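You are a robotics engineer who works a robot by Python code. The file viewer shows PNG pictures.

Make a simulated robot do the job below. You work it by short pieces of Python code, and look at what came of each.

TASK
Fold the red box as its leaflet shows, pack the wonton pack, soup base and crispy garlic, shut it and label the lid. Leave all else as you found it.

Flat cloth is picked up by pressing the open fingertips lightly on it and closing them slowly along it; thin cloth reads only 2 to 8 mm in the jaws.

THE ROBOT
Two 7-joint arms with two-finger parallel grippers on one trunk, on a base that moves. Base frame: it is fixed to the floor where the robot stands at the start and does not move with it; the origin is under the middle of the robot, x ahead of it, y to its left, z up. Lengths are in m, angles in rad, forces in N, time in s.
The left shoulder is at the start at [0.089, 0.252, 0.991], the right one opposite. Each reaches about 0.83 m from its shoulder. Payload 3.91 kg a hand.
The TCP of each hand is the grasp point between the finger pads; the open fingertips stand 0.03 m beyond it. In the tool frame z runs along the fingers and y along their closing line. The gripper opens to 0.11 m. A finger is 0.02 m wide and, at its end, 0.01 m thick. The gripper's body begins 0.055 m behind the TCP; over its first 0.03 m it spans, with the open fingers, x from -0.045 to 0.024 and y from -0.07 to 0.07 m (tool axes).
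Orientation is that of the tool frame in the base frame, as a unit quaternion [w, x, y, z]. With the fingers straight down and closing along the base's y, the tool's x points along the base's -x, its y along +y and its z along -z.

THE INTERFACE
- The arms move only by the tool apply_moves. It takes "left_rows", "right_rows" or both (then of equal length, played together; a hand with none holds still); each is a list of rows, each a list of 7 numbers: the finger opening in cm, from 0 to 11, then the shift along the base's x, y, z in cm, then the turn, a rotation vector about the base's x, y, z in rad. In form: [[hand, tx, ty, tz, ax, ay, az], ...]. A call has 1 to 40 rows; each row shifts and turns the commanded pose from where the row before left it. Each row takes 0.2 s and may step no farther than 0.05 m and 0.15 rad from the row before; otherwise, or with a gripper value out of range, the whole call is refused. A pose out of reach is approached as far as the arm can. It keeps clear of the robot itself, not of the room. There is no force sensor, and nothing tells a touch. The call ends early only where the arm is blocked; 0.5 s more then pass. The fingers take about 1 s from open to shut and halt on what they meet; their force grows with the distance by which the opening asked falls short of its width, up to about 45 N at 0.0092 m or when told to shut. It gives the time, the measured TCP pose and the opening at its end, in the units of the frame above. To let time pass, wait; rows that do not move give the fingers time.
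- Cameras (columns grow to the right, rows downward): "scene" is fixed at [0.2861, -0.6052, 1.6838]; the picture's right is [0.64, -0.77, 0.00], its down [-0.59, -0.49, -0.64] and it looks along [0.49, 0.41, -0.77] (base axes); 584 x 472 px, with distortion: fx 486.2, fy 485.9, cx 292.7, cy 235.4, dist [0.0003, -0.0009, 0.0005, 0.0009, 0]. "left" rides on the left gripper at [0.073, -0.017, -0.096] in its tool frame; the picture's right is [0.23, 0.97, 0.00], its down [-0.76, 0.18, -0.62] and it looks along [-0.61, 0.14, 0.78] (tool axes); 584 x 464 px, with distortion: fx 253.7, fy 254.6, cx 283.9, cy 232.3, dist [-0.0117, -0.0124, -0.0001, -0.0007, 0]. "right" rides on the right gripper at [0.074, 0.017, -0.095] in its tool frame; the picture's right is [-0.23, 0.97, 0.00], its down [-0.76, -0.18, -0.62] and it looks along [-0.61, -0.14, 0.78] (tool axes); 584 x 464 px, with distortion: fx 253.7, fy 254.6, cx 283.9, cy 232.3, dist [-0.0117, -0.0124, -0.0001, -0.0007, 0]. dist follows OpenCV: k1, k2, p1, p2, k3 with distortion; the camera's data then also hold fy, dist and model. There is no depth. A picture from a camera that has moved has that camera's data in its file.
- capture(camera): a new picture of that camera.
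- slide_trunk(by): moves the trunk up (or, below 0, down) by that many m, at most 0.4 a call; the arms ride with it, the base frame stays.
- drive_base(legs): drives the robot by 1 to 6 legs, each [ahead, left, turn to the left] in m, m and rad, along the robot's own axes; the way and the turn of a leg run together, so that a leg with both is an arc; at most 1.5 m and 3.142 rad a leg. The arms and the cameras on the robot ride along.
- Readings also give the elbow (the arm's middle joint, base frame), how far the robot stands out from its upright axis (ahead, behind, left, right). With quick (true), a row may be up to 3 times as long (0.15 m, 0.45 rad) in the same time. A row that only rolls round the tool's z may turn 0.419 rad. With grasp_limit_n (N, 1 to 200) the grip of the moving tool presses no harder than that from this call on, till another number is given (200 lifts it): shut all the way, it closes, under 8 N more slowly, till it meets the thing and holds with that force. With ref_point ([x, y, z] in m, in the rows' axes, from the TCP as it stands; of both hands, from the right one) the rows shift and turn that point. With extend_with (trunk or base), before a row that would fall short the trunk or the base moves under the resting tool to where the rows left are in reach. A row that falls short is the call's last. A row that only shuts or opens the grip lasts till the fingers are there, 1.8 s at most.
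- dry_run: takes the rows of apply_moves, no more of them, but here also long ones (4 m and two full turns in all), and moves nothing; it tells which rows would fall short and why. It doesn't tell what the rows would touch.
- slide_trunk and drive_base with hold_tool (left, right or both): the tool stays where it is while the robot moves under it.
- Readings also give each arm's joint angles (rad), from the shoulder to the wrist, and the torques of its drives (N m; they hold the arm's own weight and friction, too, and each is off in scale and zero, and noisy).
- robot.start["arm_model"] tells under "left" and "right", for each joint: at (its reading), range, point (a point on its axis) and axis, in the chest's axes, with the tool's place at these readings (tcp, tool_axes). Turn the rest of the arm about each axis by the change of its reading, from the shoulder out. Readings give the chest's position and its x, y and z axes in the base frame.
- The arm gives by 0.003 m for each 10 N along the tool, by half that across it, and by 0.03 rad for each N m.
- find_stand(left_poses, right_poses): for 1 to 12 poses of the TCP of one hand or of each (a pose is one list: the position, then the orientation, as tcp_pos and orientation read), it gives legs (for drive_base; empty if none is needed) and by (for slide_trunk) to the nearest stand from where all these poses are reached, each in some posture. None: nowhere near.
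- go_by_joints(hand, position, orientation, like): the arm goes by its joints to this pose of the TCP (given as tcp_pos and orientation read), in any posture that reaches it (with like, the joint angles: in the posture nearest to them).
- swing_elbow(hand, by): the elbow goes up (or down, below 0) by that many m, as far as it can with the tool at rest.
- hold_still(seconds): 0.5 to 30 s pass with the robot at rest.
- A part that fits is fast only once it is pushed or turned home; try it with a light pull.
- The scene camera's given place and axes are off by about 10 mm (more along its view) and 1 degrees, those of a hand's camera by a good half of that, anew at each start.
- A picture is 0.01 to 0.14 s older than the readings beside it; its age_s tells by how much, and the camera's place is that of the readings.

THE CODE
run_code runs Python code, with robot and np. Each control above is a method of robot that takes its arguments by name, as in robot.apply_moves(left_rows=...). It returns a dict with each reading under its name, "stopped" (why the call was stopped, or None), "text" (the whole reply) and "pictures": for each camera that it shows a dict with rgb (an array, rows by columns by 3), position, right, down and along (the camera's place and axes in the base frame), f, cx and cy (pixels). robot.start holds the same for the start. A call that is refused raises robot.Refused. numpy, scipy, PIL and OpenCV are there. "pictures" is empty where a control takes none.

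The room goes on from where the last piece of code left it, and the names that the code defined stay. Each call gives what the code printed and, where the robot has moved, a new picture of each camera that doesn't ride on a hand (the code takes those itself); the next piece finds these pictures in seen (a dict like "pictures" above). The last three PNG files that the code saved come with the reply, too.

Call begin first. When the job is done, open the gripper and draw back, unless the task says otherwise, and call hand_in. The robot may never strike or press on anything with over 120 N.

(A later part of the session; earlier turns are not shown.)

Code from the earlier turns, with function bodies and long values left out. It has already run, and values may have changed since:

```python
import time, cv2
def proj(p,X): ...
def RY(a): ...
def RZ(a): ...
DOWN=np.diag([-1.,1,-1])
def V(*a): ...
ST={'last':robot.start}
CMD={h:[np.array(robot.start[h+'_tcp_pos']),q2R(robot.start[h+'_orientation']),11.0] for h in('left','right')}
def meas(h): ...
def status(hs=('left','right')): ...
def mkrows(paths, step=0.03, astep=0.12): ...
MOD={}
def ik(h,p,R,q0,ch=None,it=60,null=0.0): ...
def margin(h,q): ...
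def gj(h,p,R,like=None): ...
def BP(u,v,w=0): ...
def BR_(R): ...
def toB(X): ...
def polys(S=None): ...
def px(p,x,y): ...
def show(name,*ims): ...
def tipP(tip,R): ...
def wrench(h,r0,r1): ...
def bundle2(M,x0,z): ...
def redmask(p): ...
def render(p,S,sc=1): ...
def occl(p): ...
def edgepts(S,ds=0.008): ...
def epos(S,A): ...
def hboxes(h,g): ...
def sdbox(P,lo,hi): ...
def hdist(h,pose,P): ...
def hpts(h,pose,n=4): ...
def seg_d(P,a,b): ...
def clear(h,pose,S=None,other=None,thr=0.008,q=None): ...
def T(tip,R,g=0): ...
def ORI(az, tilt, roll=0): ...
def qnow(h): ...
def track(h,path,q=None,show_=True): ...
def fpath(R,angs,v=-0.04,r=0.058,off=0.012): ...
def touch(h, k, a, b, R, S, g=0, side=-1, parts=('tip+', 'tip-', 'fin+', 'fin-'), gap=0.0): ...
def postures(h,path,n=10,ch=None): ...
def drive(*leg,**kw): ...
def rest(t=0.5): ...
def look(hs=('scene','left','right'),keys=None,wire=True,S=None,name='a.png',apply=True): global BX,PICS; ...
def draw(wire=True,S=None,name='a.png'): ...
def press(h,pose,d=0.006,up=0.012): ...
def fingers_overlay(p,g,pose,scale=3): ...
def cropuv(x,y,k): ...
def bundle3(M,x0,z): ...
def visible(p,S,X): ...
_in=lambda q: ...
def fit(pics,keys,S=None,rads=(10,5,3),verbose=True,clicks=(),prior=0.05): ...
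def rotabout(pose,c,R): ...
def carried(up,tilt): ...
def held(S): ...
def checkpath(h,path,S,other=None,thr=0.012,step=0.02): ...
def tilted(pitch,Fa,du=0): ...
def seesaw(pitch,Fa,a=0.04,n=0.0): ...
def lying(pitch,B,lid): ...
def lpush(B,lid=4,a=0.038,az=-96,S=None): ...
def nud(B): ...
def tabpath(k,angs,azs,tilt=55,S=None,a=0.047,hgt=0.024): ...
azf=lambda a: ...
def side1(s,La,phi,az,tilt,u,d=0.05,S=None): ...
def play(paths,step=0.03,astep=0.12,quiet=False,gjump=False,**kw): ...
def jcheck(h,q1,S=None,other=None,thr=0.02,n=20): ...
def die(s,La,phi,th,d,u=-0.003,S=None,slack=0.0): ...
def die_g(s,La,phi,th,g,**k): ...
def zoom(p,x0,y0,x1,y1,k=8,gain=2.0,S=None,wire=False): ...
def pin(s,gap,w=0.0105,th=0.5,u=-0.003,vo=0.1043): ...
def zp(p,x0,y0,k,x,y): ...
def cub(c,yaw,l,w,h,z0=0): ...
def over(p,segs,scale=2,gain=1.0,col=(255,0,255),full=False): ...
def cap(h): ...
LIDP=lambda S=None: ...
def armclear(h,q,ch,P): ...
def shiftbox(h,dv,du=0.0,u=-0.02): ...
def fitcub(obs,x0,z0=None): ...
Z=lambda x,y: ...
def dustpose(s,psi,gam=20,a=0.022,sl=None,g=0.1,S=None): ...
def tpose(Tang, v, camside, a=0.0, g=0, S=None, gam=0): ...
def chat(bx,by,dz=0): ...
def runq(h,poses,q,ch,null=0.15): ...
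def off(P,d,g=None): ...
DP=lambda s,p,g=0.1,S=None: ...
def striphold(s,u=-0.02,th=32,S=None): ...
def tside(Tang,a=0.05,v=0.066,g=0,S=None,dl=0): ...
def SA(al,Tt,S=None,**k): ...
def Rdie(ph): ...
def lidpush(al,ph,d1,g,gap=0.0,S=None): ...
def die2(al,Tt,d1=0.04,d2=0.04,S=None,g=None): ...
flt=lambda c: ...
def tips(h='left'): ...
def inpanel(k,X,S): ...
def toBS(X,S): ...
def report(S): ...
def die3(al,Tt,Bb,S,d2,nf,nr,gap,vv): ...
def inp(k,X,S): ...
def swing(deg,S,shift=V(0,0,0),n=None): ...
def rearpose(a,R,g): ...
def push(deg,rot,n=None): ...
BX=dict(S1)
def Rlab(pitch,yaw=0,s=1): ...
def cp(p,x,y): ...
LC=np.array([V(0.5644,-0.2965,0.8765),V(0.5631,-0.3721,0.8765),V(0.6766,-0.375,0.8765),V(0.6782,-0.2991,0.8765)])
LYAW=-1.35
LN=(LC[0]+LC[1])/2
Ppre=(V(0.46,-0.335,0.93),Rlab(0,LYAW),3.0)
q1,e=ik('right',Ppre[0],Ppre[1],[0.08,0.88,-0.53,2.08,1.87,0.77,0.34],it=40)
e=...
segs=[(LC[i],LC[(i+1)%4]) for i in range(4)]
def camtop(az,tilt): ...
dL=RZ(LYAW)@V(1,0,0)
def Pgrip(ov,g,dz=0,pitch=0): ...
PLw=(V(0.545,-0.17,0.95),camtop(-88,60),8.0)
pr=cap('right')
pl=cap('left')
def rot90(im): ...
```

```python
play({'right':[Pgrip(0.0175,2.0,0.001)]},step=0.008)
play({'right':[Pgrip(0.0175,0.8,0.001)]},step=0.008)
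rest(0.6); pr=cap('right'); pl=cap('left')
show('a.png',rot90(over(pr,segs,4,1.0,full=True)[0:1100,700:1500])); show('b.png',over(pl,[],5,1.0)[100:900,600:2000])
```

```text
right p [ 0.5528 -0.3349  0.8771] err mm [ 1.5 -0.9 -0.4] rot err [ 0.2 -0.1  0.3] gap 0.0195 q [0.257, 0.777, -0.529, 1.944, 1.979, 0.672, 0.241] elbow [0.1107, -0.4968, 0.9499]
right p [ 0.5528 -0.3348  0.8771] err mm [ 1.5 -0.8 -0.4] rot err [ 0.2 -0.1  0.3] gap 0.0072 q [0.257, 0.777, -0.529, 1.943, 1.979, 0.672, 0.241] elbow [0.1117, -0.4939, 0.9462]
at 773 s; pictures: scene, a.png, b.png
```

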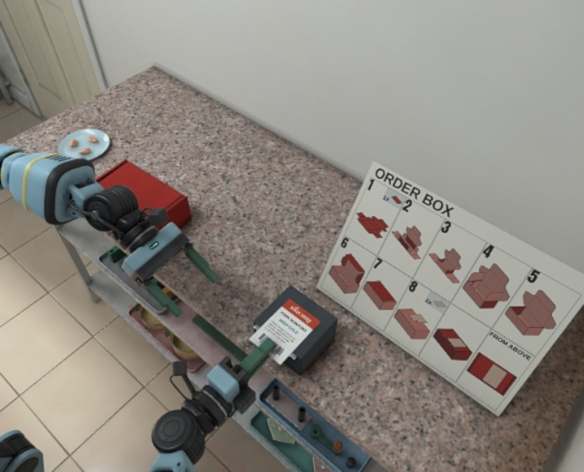

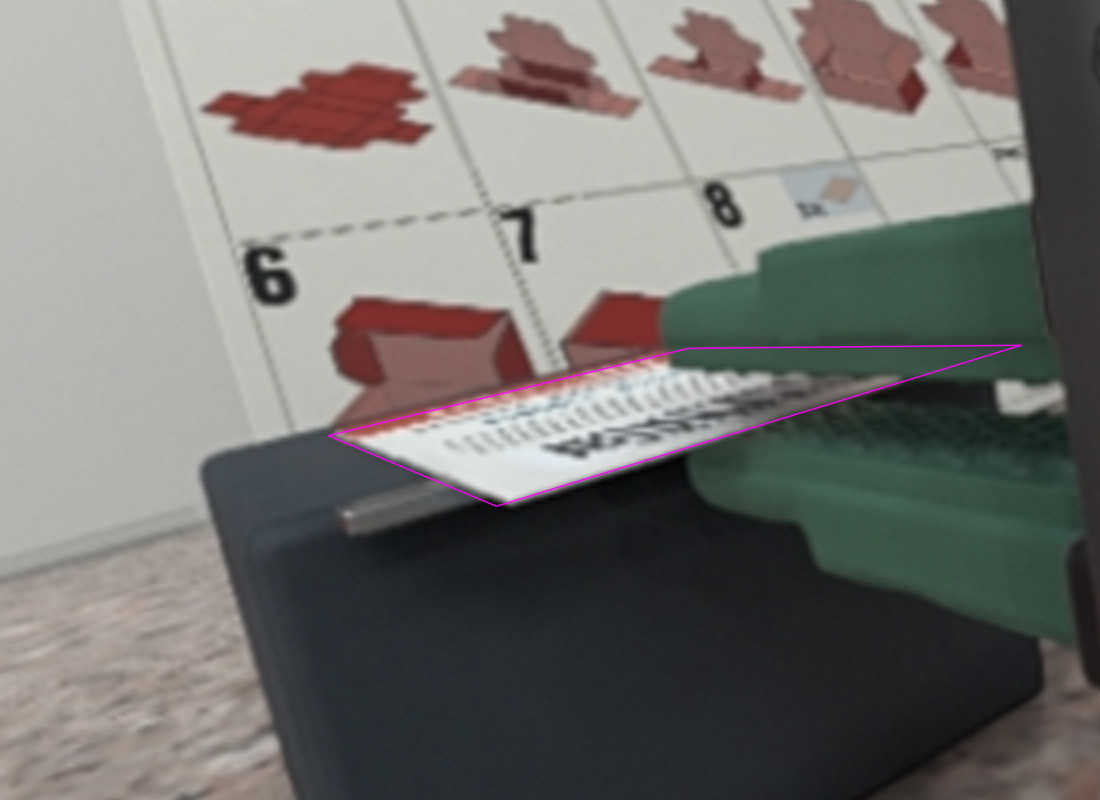

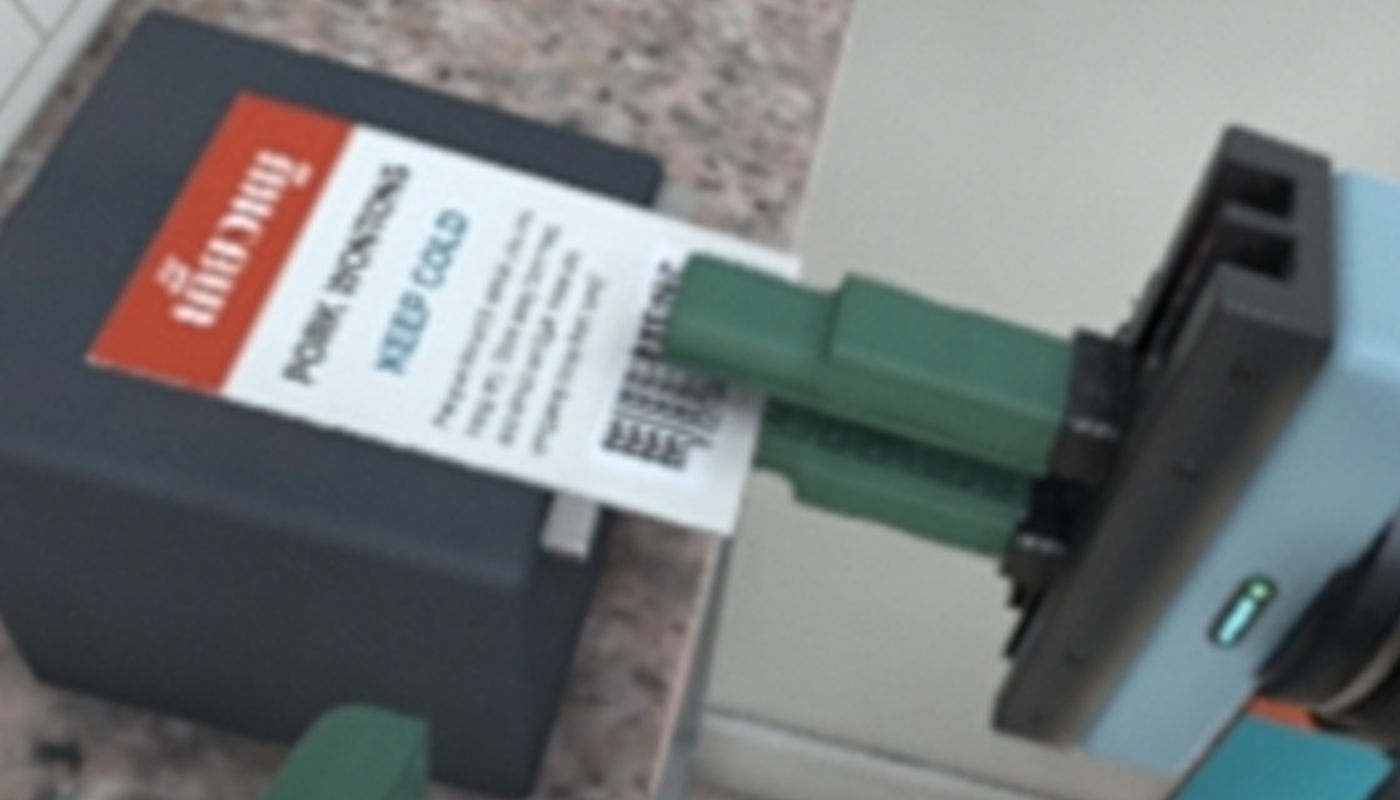

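```python
play({'right':[Pgrip(0.0175,0.0,0.001)]},step=0.008)
r0=rest(0.8); status(['right']); prG=cap('right'); GP=meas('right')
i1=rot90(over(prG,[],4,1.0,full=True)[0:1100,850:1400])
play({'right':[Pgrip(0.0025,0.0,0.004)]},step=0.003)
r1=rest(0.5); print(wrench('right',r0,r1)); pr=cap('right'); pl=cap('left')
show('a.png',i1,rot90(over(pr,[],4,1.0,full=True)[0:1100,850:1400])); show('b.png',over(pl,[],5,1.0)[100:900,600:2000])
```

```text
right p [ 0.5527 -0.3348  0.8772] err mm [ 1.4 -0.8 -0.3] rot err [ 0.2 -0.1  0.3] gap 0.0 q [0.257, 0.777, -0.529, 1.943, 1.979, 0.672, 0.241] elbow [0.1087, -0.5006, 0.948]
right p [ 0.5528 -0.3348  0.8772] err mm [ 1.5 -0.8 -0.3] rot err [ 0.2 -0.1  0.3] gap 0.0 q [0.257, 0.777, -0.529, 1.943, 1.979, 0.672, 0.241] elbow [0.1105, -0.4971, 0.9482]
right p [ 0.5368 -0.3337  0.8799] err mm [ 0.5 -0.  -0.6] rot err [ 0.3 -0.1  0.2] gap 0.0 q [0.209, 0.794, -0.52, 1.991, 1.969, 0.696, 0.241] elbow [0.0976, -0.5027, 0.9495]
[-0.7163 -0.1059 -0.2884]
at 776 s; pictures: scene, a.png, b.png
```

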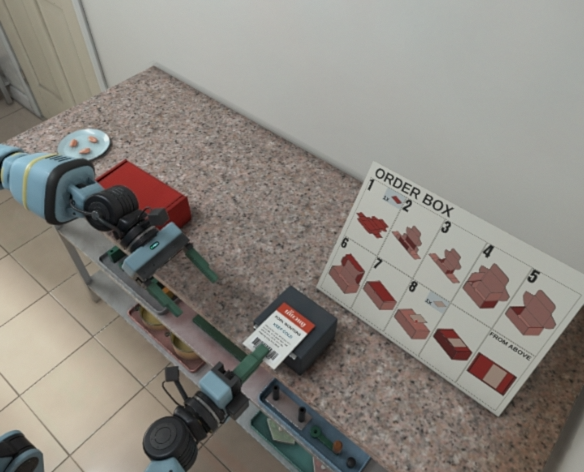

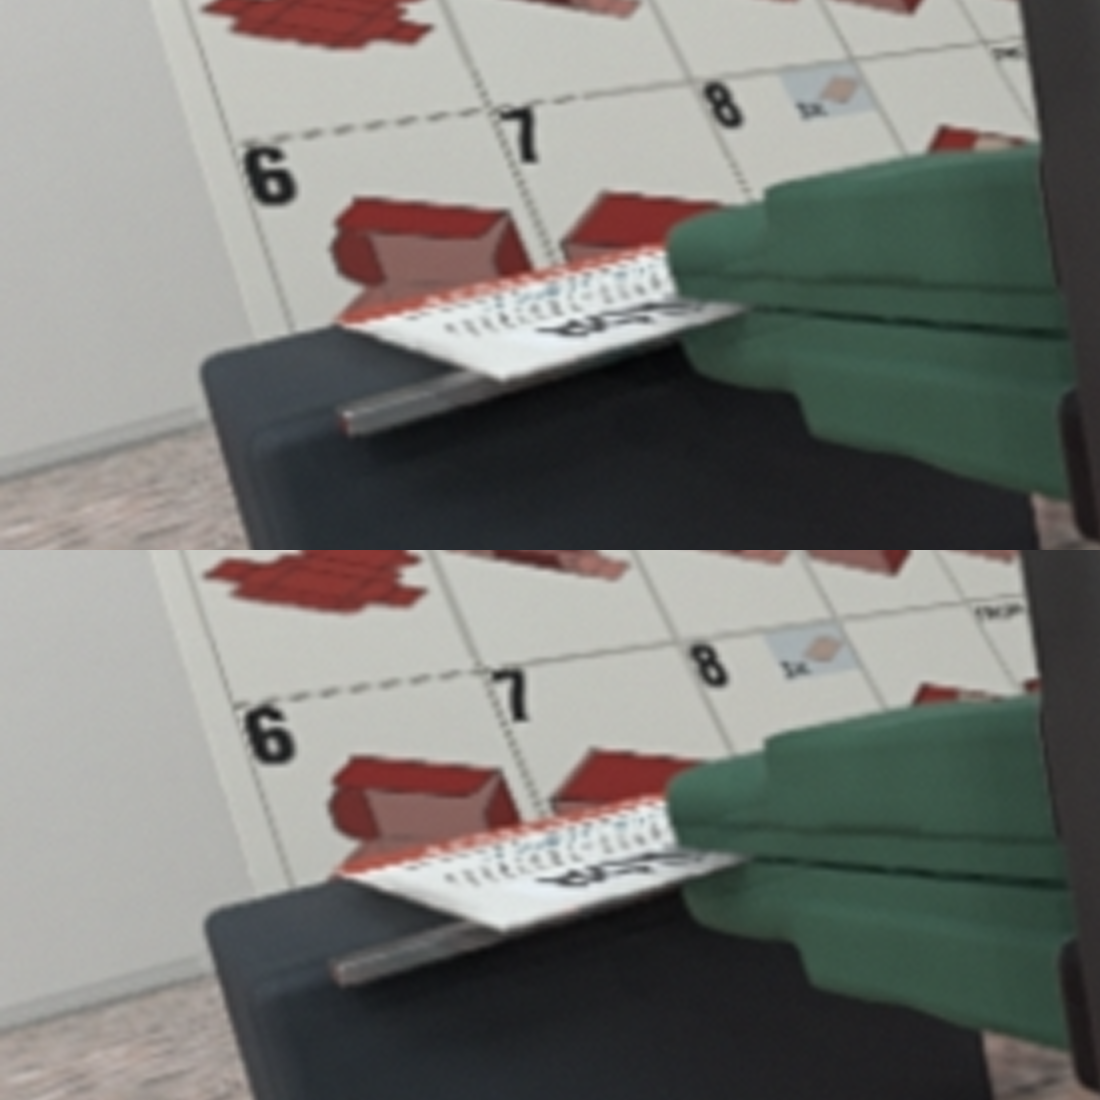

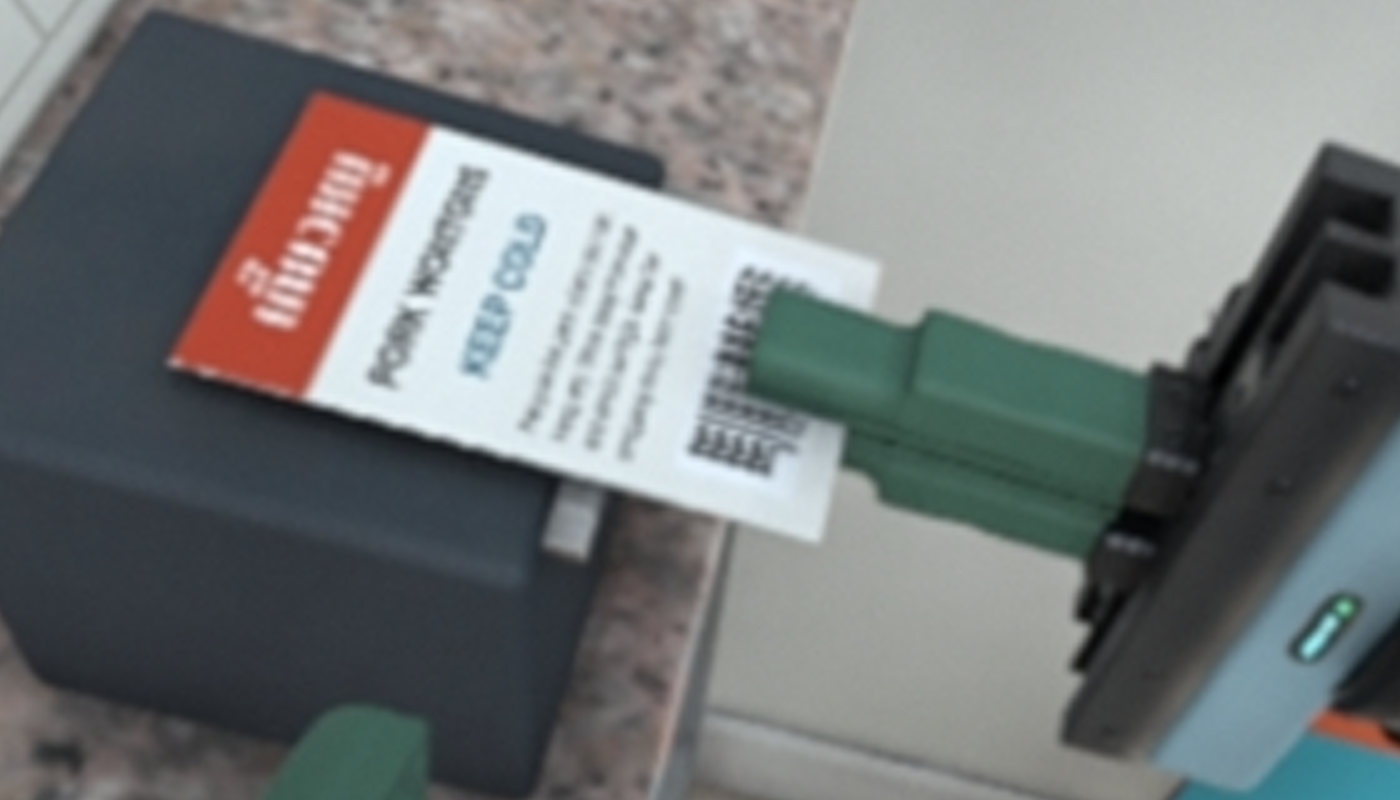

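```python
# label in the tool frame, as at the grasp
LT0=(LC+V(0,0,0.0007)-GP[0])@GP[1]; print(LT0)
play({'right':[Pgrip(-0.01,0.0,0.02),Pgrip(-0.03,0.0,0.06)]},step=0.01)
rest(0.5); pr=cap('right'); pl=cap('left'); ps=cap('scene')
def labnow(LT=None):
    p,R=meas('right'); return p+(LT0 if LT is None else LT)@R.T
def lsegs(L): return [(L[i],L[(i+1)%4]) for i in range(4)]
L=labnow()
show('a.png',rot90(over(pr,lsegs(L),6,1.0,full=True)[300:1600,1400:2000])); show('b.png',over(pl,lsegs(L),3,1.0))
```

```text
[[ 0.0385 -0.0002  0.0109]
 [-0.0371  0.0001  0.011 ]
 [-0.038  -0.0001  0.1245]
 [ 0.038  -0.0004  0.1247]]
right p [ 0.5036 -0.3332  0.9355] err mm [-0.2 -0.3 -1. ] rot err [ 0.2 -0.   0.2] gap 0.0 q [0.117, 0.922, -0.463, 2.231, 2.129, 0.803, 0.11] elbow [0.0858, -0.5318, 0.9831]
at 779 s; pictures: scene, a.png, b.png
```

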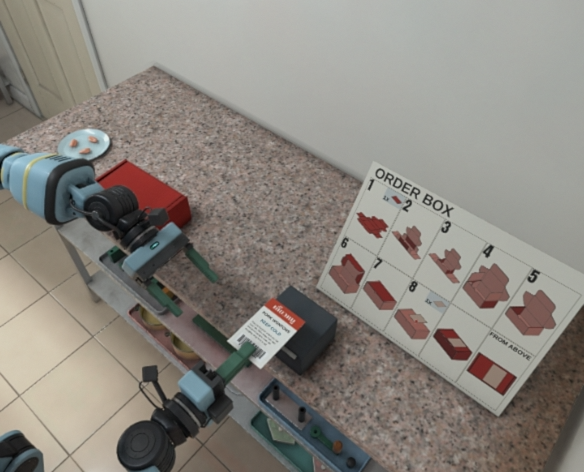

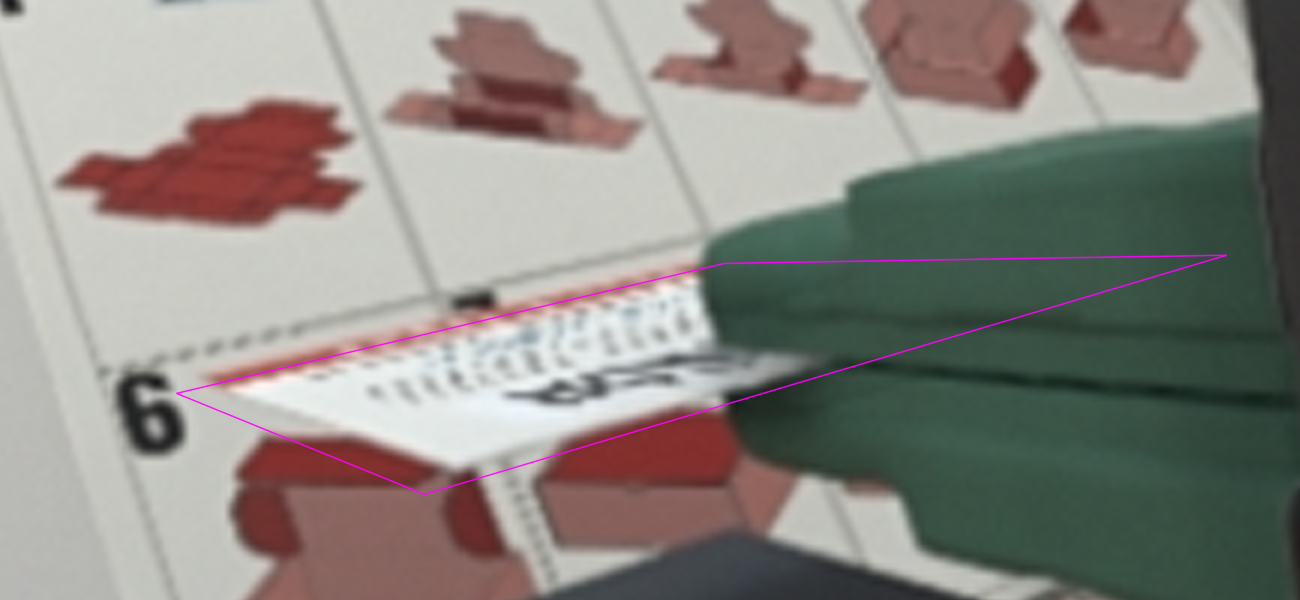

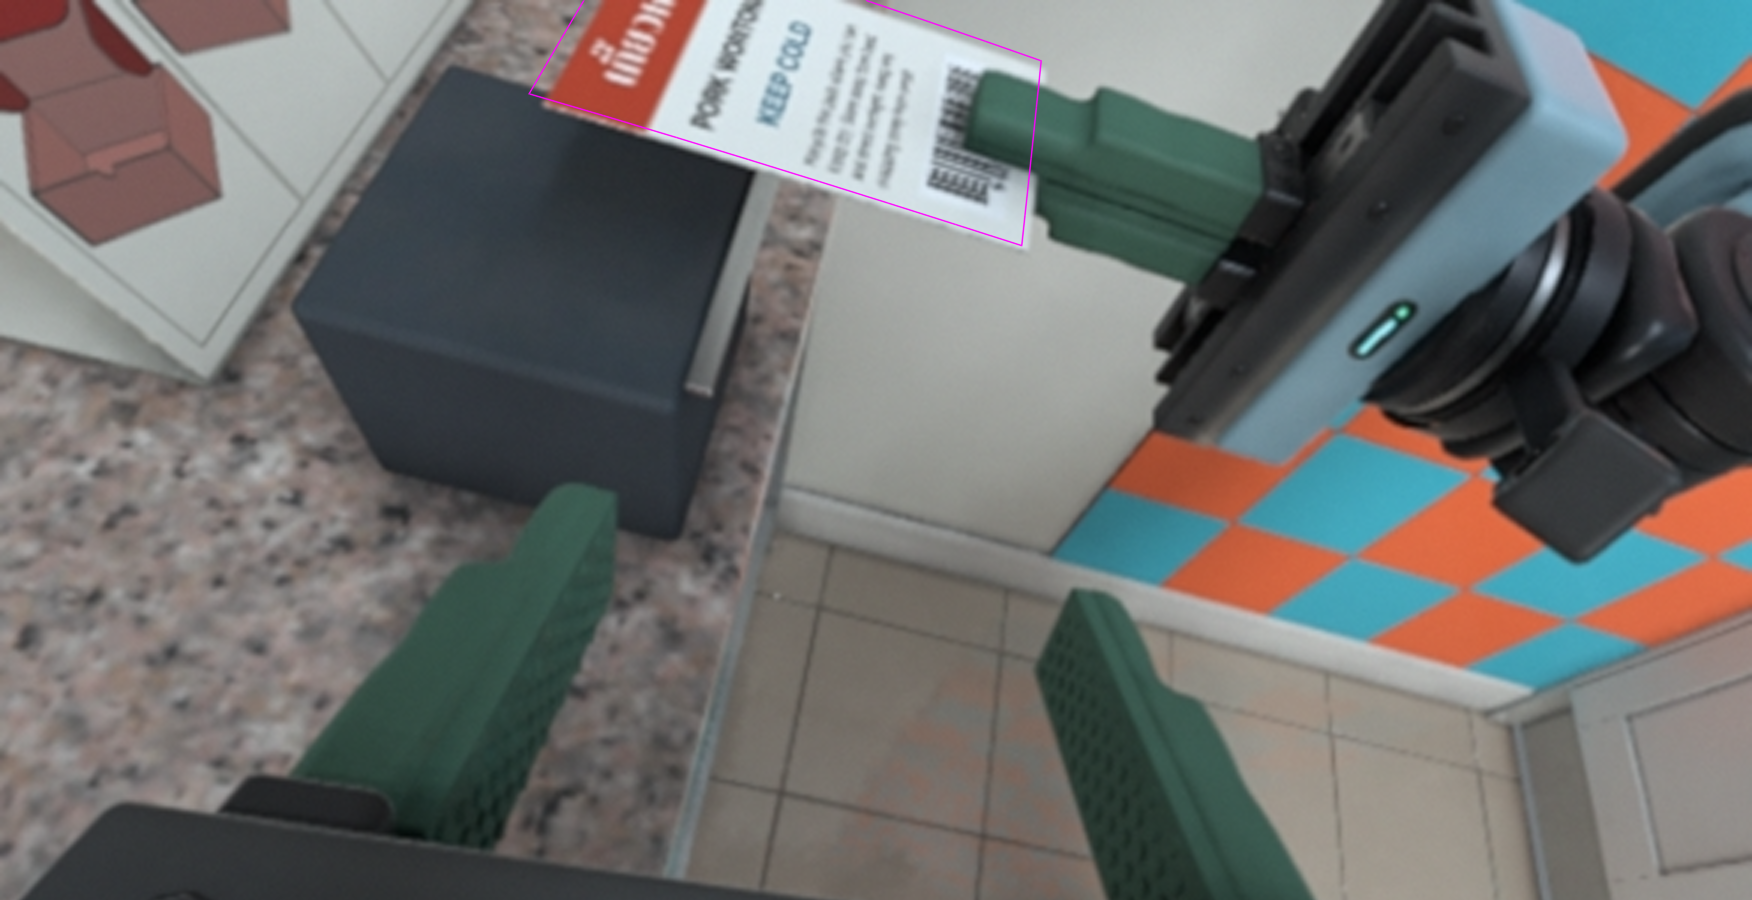

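```python
play({'left':[(V(0.52,0.12,1.05),camtop(-85,30),8.0)],'right':[Pgrip(-0.03,0.0,0.075)]},step=0.025)
drive(0.055,0.24,0)
status(); print(ST['last']['robot x, y, heading'])
# target: label centre on the lid
def Pplace(pitch,lift,du=0,dv=0,dyaw=0,g=0.0,LT=None):
    LT=LT0 if LT is None else LT
    R=Rlab(pitch,BX['yaw']+dyaw); far=(LT[2]+LT[3])/2
    Pf=BP(-0.001+0.0565+du,-0.0195+dv,0.0788+lift)
    return (Pf-R@far,R,g)
path=[off(Pplace(0,0.06),V(-0.03,0,0),0.0),Pplace(9,0.03),Pplace(9,0.0),off(Pplace(9,0.0),V(-0.06,0,0.01),0.0)]
print(path[1][0]); track('right',path)
for P in path: print(clear('right',P,BX))
```

```text
left p [0.5193 0.12   1.0501] err mm [-0.7  0.   0.1] rot err [-0.3 -0.2  0.1] gap 0.08 q [1.99, 0.901, -1.599, 1.976, -1.297, 1.096, -0.461] elbow [0.3377, 0.4713, 1.213]
right p [ 0.5048 -0.3338  0.9513] err mm [ 1.  -0.9 -0.2] rot err [ 0.3 -0.1  0.2] gap 0.0 q [0.124, 0.946, -0.452, 2.272, 2.185, 0.824, 0.073] elbow [0.0878, -0.5356, 0.9919]
None [0.1202, 0.2118, -0.004] [0.1455, 0.2149, 1.2031]
left p [0.5763 0.3564 1.05  ] err mm [0. 0. 0.] rot err [0. 0. 0.] gap 0.08 q [1.988, 0.899, -1.599, 1.974, -1.297, 1.098, -0.461] elbow [0.3972, 0.7077, 1.2092]
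right p [ 0.5588 -0.0963  0.9524] err mm [0. 0. 0.] rot err [0. 0. 0.] gap 0.0 q [0.124, 0.946, -0.452, 2.274, 2.185, 0.824, 0.072] elbow [0.141, -0.299, 0.9919]
[0.1202, 0.2118, -0.004]
[0.6006 0.1336 0.9288]
right track: min margin 0.25 err 0.0000 [ 0.58  0.22 -0.77  1.82  2.34  0.88 -0.47]
{}
{}
{'fin-/F': 5.8, 'tip-/lid': 6.6}
{'body/F': -3.2, 'sbox/F': 6.1, 'tip-/lid': 6.9, 'fin-/lid': 7.8, 'body/lid': 2.0, 'body/T': 2.0}
at 785 s; pictures: scene
```

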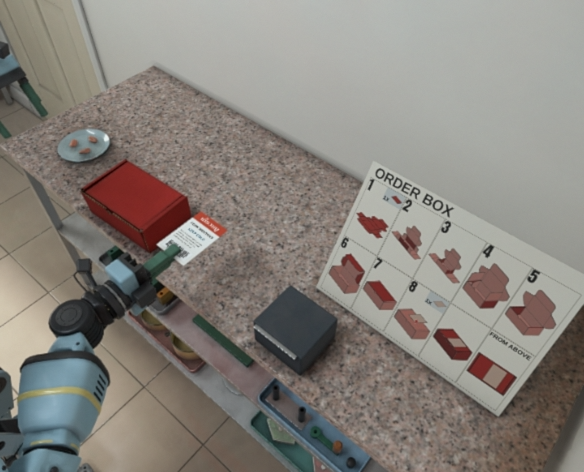

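```python
def sh(P,d,g=None): return (P[0]+np.array(d,float),P[1],P[2] if g is None else g)
path=[sh(Pplace(0,0.07),(-0.03,0,0)),Pplace(7.5,0.03)]
for P in path+[Pplace(7.5,0),sh(Pplace(7.5,0),(-0.05,0,0.01))]: print(P[0],clear('right',P,BX,thr=0.012))
# left: look down on the lid from the left
PLv=(V(0.665,0.27,1.00),camtop(-88,50),9.0)
track('left',[PLv]); print(clear('left',PLv,BX,path[1]))
play({'right':path,'left':[None,PLv]},step=0.02)
rest(0.5)
S1=look(S=BX,wire=True,apply=False)
L=labnow(); LTG=np.array([BP(-0.001+a*0.0565,-0.0195+b*0.038,0.0788) for a,b in [(-1,1),(-1,-1),(1,-1),(1,1)]])
show('b.png',over(PICS['left'],lsegs(L),3,1.0))
```

```text
[0.5691 0.1336 0.9493] {}
[0.6002 0.1336 0.9256] {}
[0.6002 0.1336 0.8956] {'tip-/F': 7.0, 'fin-/F': 2.6, 'tip-/lid': 4.2, 'fin-/lid': 6.2, 'tip-/T': 7.8, 'fin-/T': 6.2}
[0.5502 0.1336 0.9056] {}
left track: min margin 0.63 err 0.0000 [ 1.66  0.63 -1.4   1.53 -1.17  0.92 -0.85]
{}
right p [0.601  0.1334 0.9258] err mm [ 0.8 -0.2  0.2] rot err [0.1 0.  0.2] gap 0.0 q [0.497, 0.297, -0.852, 2.039, 2.279, 1.007, -0.48] elbow [0.2325, -0.1116, 0.8778]
left p [0.6636 0.2702 1.0015] err mm [-1.4  0.2  1.5] rot err [ 0.1 -0.3  0.1] gap 0.0901 q [1.696, 0.634, -1.461, 1.543, -1.129, 0.878, -0.869] elbow [0.4468, 0.6402, 1.1403]
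at 791 s; pictures: scene, a.png, s.png, b.png
```

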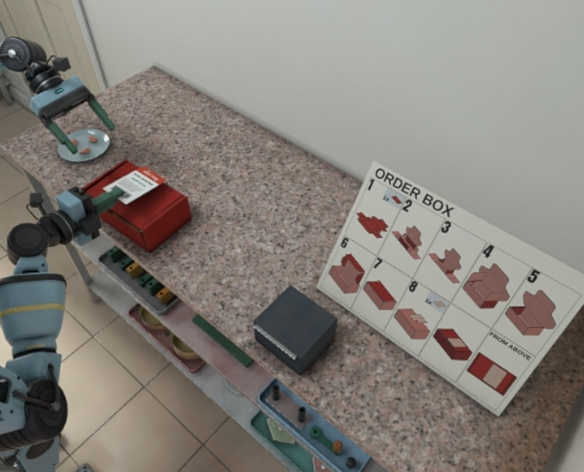

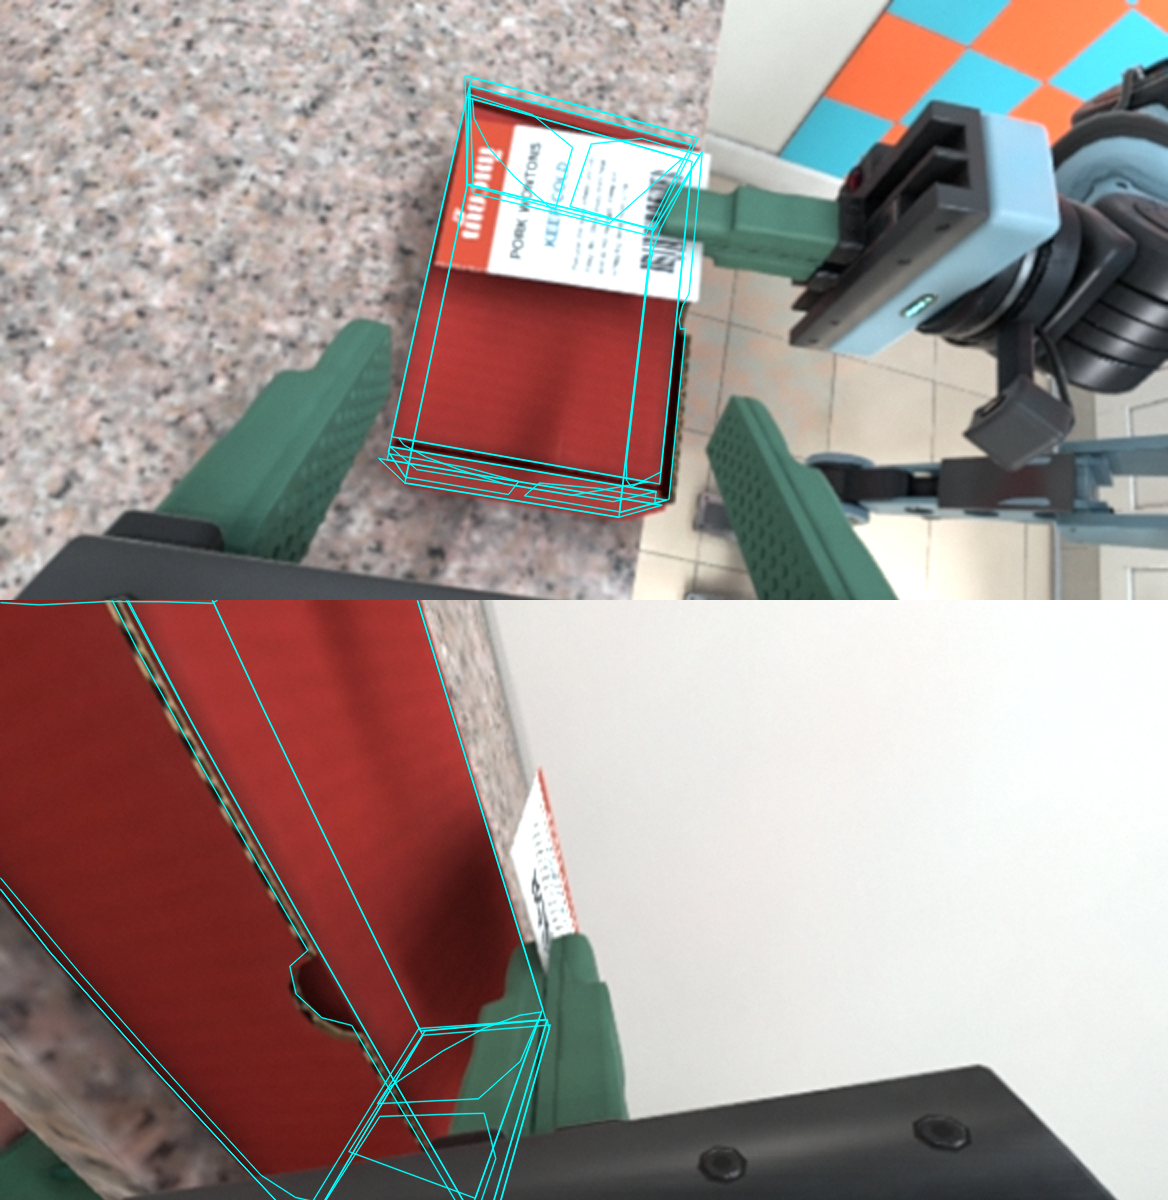

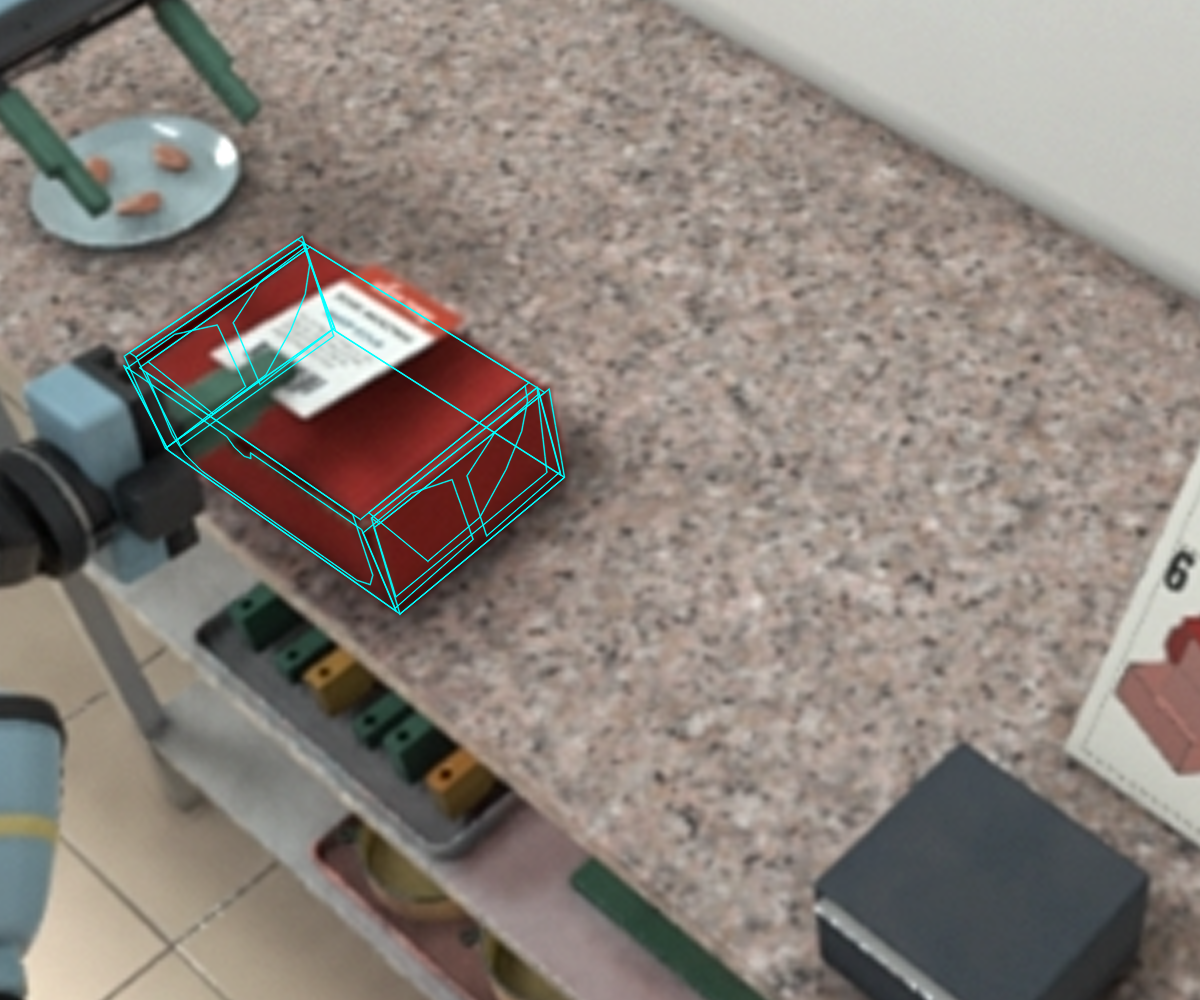

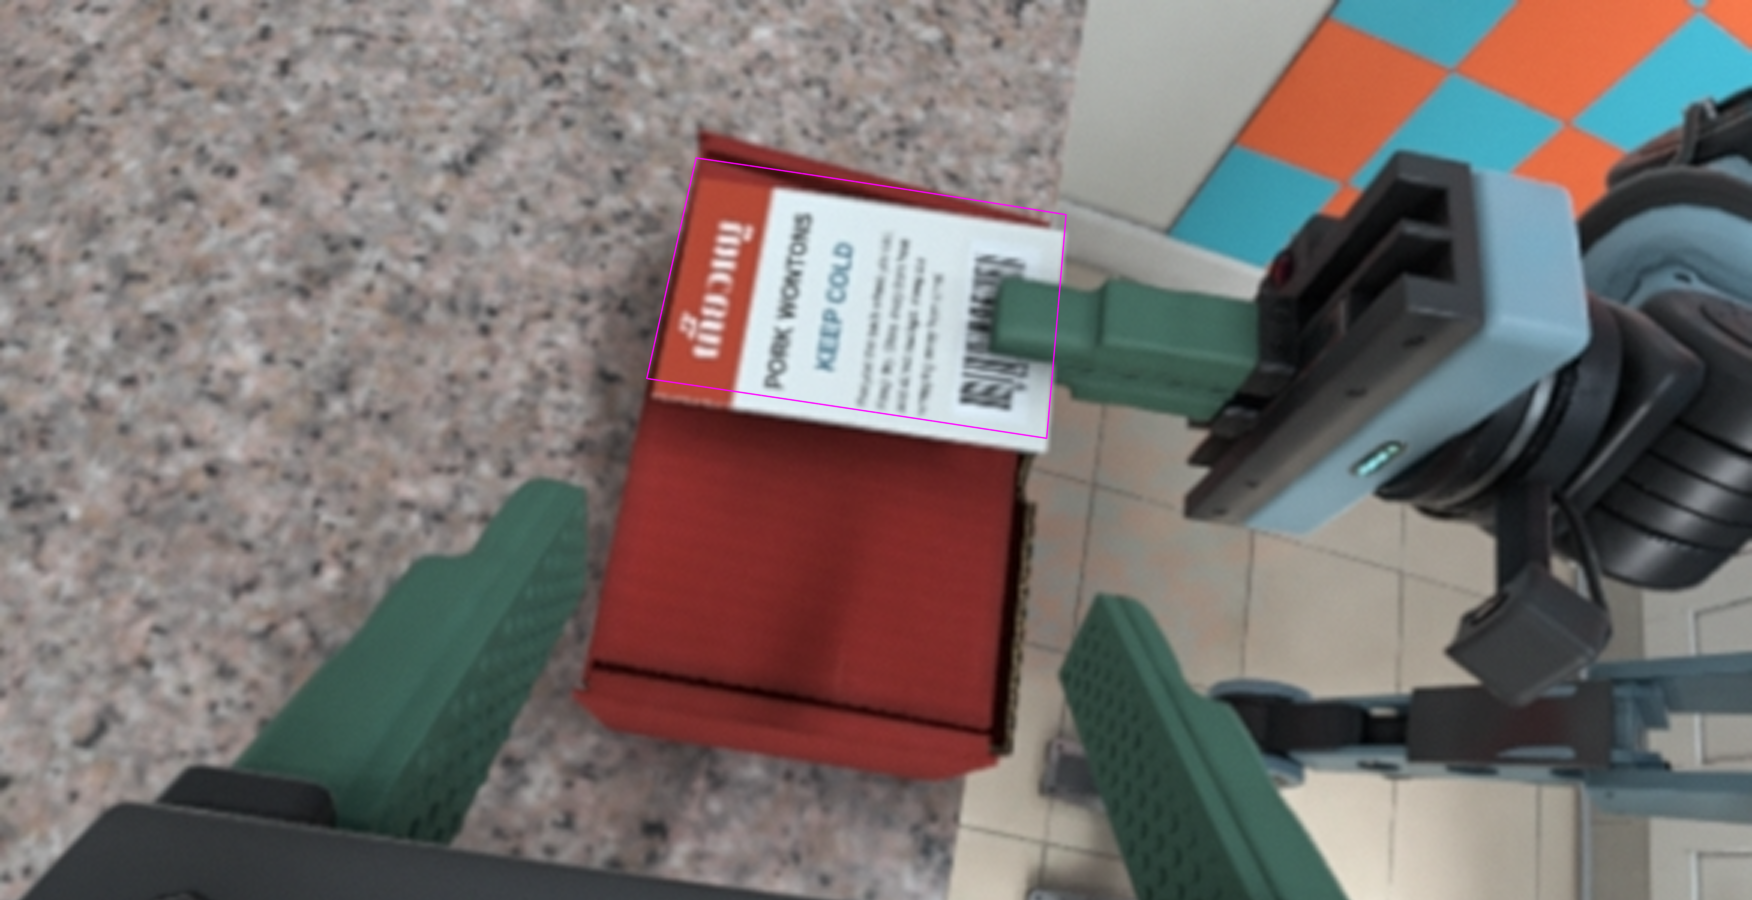

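```python
play({'right':[Pplace(8,0.006)],'left':[(V(0.665,0.235,0.975),camtop(-88,45),10.5)]},step=0.008)
rest(0.5)
pl=cap('left'); pr=cap('right'); ps=cap('scene')
Sl=fit([pl],['x','y','yaw'],BX); Ss=fit([ps],['x','y','yaw'],BX); Sr=fit([pr],['x','y','yaw','z'],BX)
def rectify(p,S,w,k=5,gain=1.2,ur=(-0.09,0.09),vr=(-0.12,0.12)):
    us=np.arange(ur[1],ur[0],-0.001/k); vs=np.arange(vr[1],vr[0],-0.001/k)
    U,Vv=np.meshgrid(us,vs,indexing='ij'); X=V(S['x'],S['y'],S['z'])+np.c_[U.ravel(),Vv.ravel(),np.full(U.size,w)]@RZ(S['yaw']).T
    uv=proj(p,X).reshape(U.shape+(2,)).astype(np.float32)
    im=np.clip(cv2.remap(p['rgb'],uv[...,0],uv[...,1],cv2.INTER_CUBIC)*gain,0,255).astype(np.uint8)
    def q(u,v): return (int(round((vr[1]-v)*1000*k)),int(round((ur[1]-u)*1000*k)))
    cv2.rectangle(im,q(0.0555,0.0185),q(-0.0575,-0.0575),(0,255,0),1); cv2.rectangle(im,q(0.0624,0.093),q(-0.0646,-0.093),(0,255,255),1)
    return im
show('a.png',rectify(pl,Sl,0.0788,4),rectify(pl,Sl,0.0788+0.006,4))
show('b.png',rot90(over(pr,lsegs(labnow()),5,1.2,full=True)[0:1400,700:1700]))
```

```text
right p [0.5991 0.1354 0.9013] err mm [-1.2  1.8 -1.4] rot err [0.2 0.2 0.2] gap 0.0 q [0.473, 0.295, -0.853, 1.983, 2.238, 0.97, -0.422] elbow [0.221, -0.1109, 0.8736]
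left p [0.6661 0.2354 0.9746] err mm [ 1.1  0.4 -0.4] rot err [ 0.1 -0.1 -0.2] gap 0.105 q [1.733, 0.52, -1.553, 1.484, -1.201, 0.853, -0.787] elbow [0.4679, 0.6065, 1.1417]
n 96 med px 0.15 x=0.6675 y=0.1607 yaw=2.2(0.1)
n 226 med px 0.45 x=0.6686 y=0.1552 yaw=1.5(0.3)
n 48 med px 0.16 x=0.6667 y=0.1515 yaw=2.0(0.3) z=0.8031
at 793 s; pictures: scene, a.png, b.png
```

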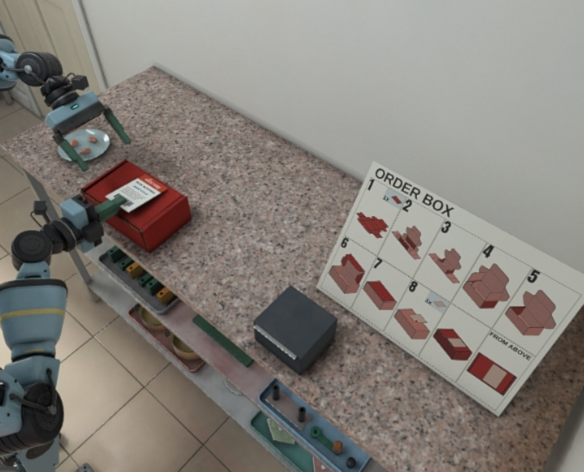

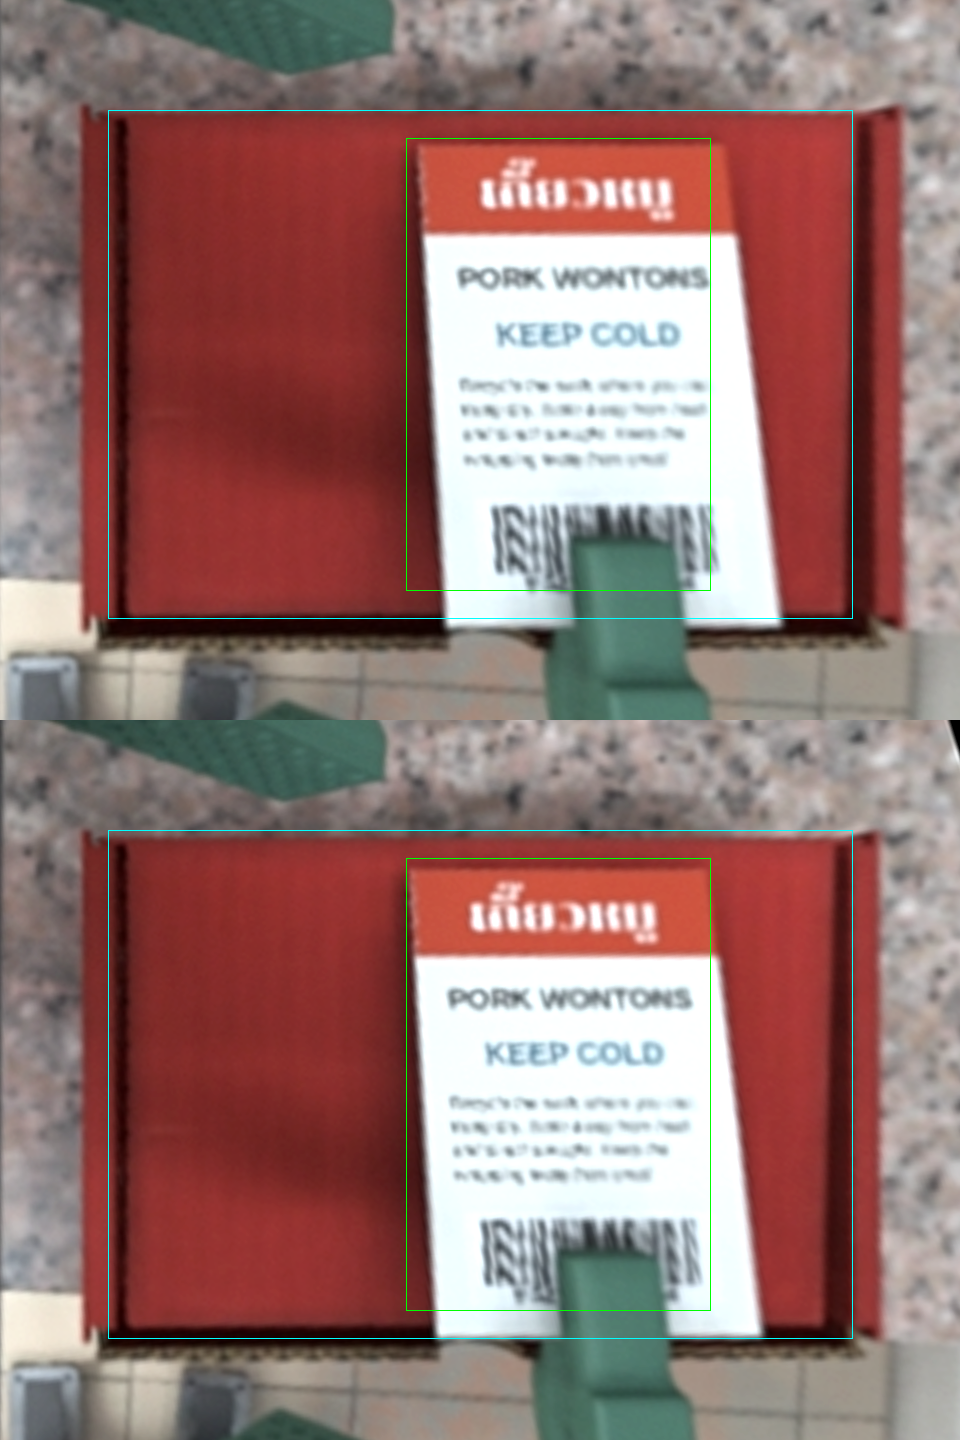

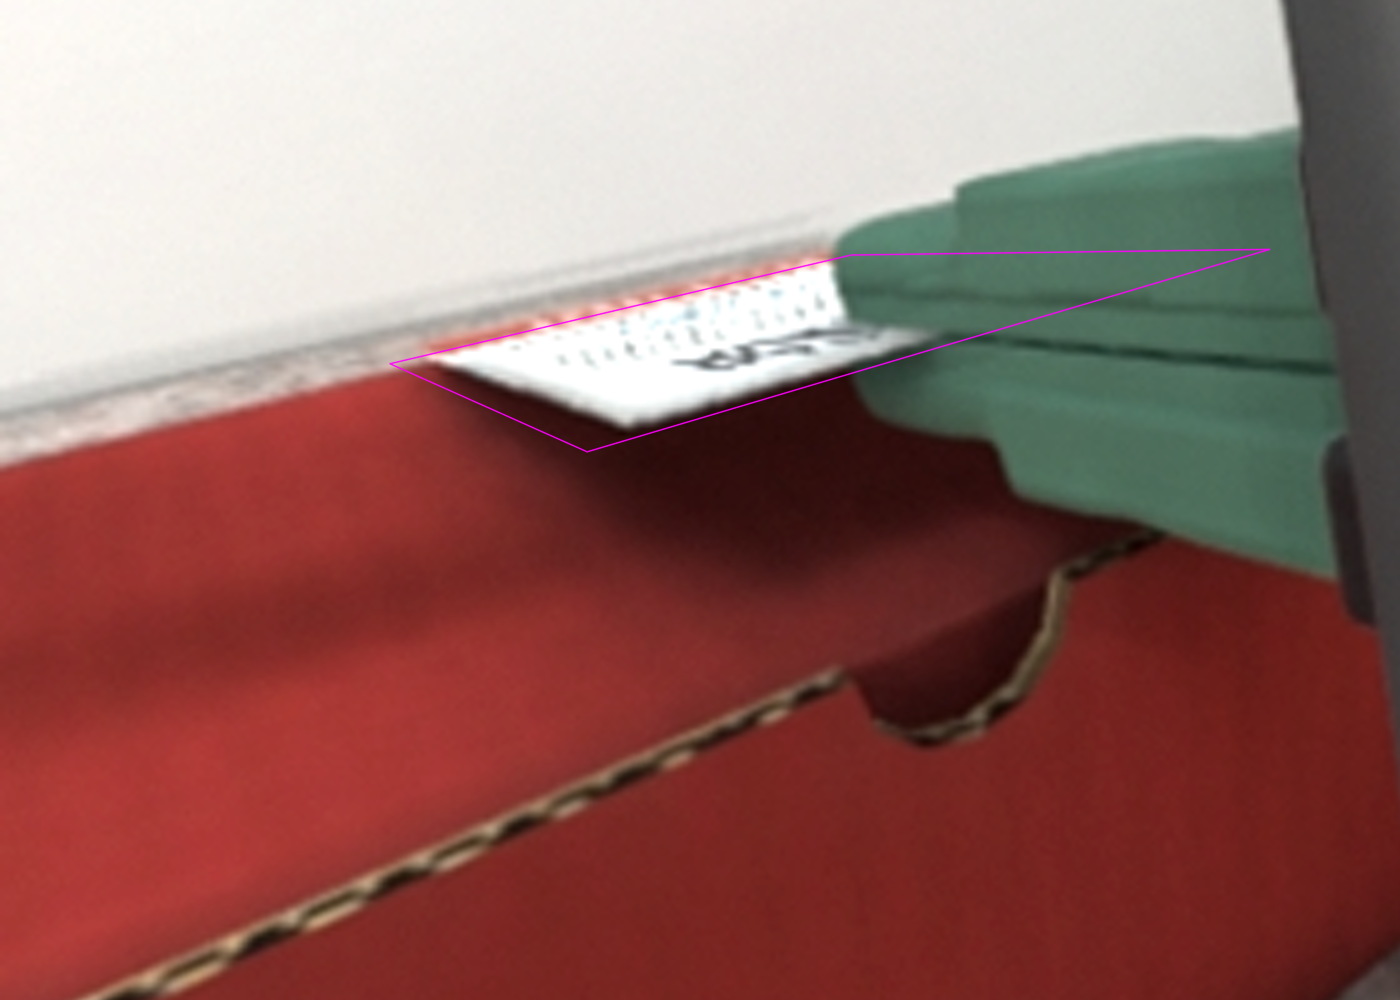

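```python
PR=Pplace(8.5,0.003,du=0.002,dv=-0.0005)
Lw=PR[0]+LT0@PR[1].T; print([toB(x) for x in Lw])
def Pstop(gap,dz=0,lean=10,g=4.2):
    R=BR_(RY(lean)@RZ(180)@DOWN); e=(Lw[0]+Lw[1])/2
    # the label's edge meets the fingers' far face 12 mm above the tips
    tip=e-R[:,0]*(0.01+gap)+R[:,2]*0.012+V(0,0,dz)
    return (tip-0.03*R[:,2],R,g)
print(Pstop(0)[1], toB(Pstop(0.001)[0]+0.03*Pstop(0)[1][:,2]))
for P in [Pstop(0.006,0.06),Pstop(0.006),Pstop(0.001)]: print(clear('left',P,BX,PR,thr=0.012))
print(clear('right',PR,BX,thr=0.012), clear('right',sh(PR,(0,0,-0.001),0.6),BX,thr=0.012))
pathL=[(V(0.66,0.22,1.03),BR_(RZ(120)@DOWN),6.0),Pstop(0.006,0.09),Pstop(0.006,0.04)]
track('left',pathL+[Pstop(0.006)])
rows,poses=mkrows({'left':pathL},0.02,0.12)
for P in poses['left']:
    c=clear('left',tuple(P),BX,PR,thr=0.015)
    if c: print(np.round(P[0],3),c)
```

```text
[array([-0.055 ,  0.0185,  0.0987]), array([-0.0548, -0.0571,  0.099 ]), array([ 0.0574, -0.058 ,  0.082 ]), array([0.0576, 0.018 , 0.0816])]
[[ 0.9841  0.0378 -0.1735]
 [ 0.0372 -0.9993 -0.0066]
 [-0.1736  0.     -0.9848]] [-0.0678 -0.0193  0.0889]
{}
{'tip+/F': 10.6, 'tip-/F': 10.6, 'tip+/lid': 11.1, 'tip-/lid': 11.1, 'tip+/T': 11.2, 'tip-/T': 11.2, 'tip+/O.tip+': 10.3, 'tip-/O.tip+': 11.7, 'fin+/O.tip+': 13.2, 'fin-/O.tip+': 14.3, 'tip+/O.tip-': 10.3, 'tip-/O.tip-': 11.7, 'tip+/O.fin+': 9.3, 'tip-/O.fin+': 10.7, 'fin+/O.fin+': 10.0, 'fin-/O.fin+': 11.3, 'tip+/O.fin-': 9.3, 'tip-/O.fin-': 10.7}
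{'tip+/F': 10.6, 'tip-/F': 10.6, 'tip+/lid': 10.1, 'tip-/lid': 10.1, 'tip+/T': 11.2, 'tip-/T': 11.2, 'tip+/O.tip+': 10.3, 'tip-/O.tip+': 11.7, 'fin+/O.tip+': 13.2, 'fin-/O.tip+': 14.3, 'tip+/O.tip-': 10.3, 'tip-/O.tip-': 11.7, 'tip+/O.fin+': 9.3, 'tip-/O.fin+': 10.7, 'fin+/O.fin+': 10.0, 'fin-/O.fin+': 11.3, 'tip+/O.fin-': 9.3, 'tip-/O.fin-': 10.7}
{'fin-/F': 7.9, 'tip-/lid': 8.5, 'fin-/lid': 9.7, 'fin-/T': 9.7} {'tip-/F': 8.4, 'fin-/F': 3.9, 'tip-/lid': 4.6, 'fin-/lid': 6.2, 'tip-/T': 9.1, 'fin-/T': 6.2}
left track: min margin 0.30 err 0.0000 [ 1.85 -0.1  -1.77  1.07 -1.38  1.43  1.19]
at 793 s; pictures: none, as the robot has not moved
```

```python
play({'left':pathL,'right':[None,None,PR]},step=0.02)
rest(0.5); pl=cap('left'); pr=cap('right')
show('a.png',over(pl,lsegs(labnow()),2.5,1.0)); show('b.png',rot90(over(pr,lsegs(labnow()),3,1.2,full=True)[0:900,400:1400]))
```

```text
left p [0.602  0.1344 0.96  ] err mm [1.3 0.6 0.4] rot err [0.1 0.2 0.1] gap 0.0419 q [2.026, -0.124, -1.934, 1.096, -1.124, 1.363, 1.161] elbow [0.49, 0.3953, 1.2221]
right p [0.6023 0.1344 0.9011] err mm [-0.2  1.2  0.3] rot err [-0.1  0.1  0.1] gap 0.0 q [0.476, 0.295, -0.852, 1.974, 2.25, 0.97, -0.426] elbow [0.2235, -0.1122, 0.8796]
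at 798 s; pictures: scene, a.png, b.png
```

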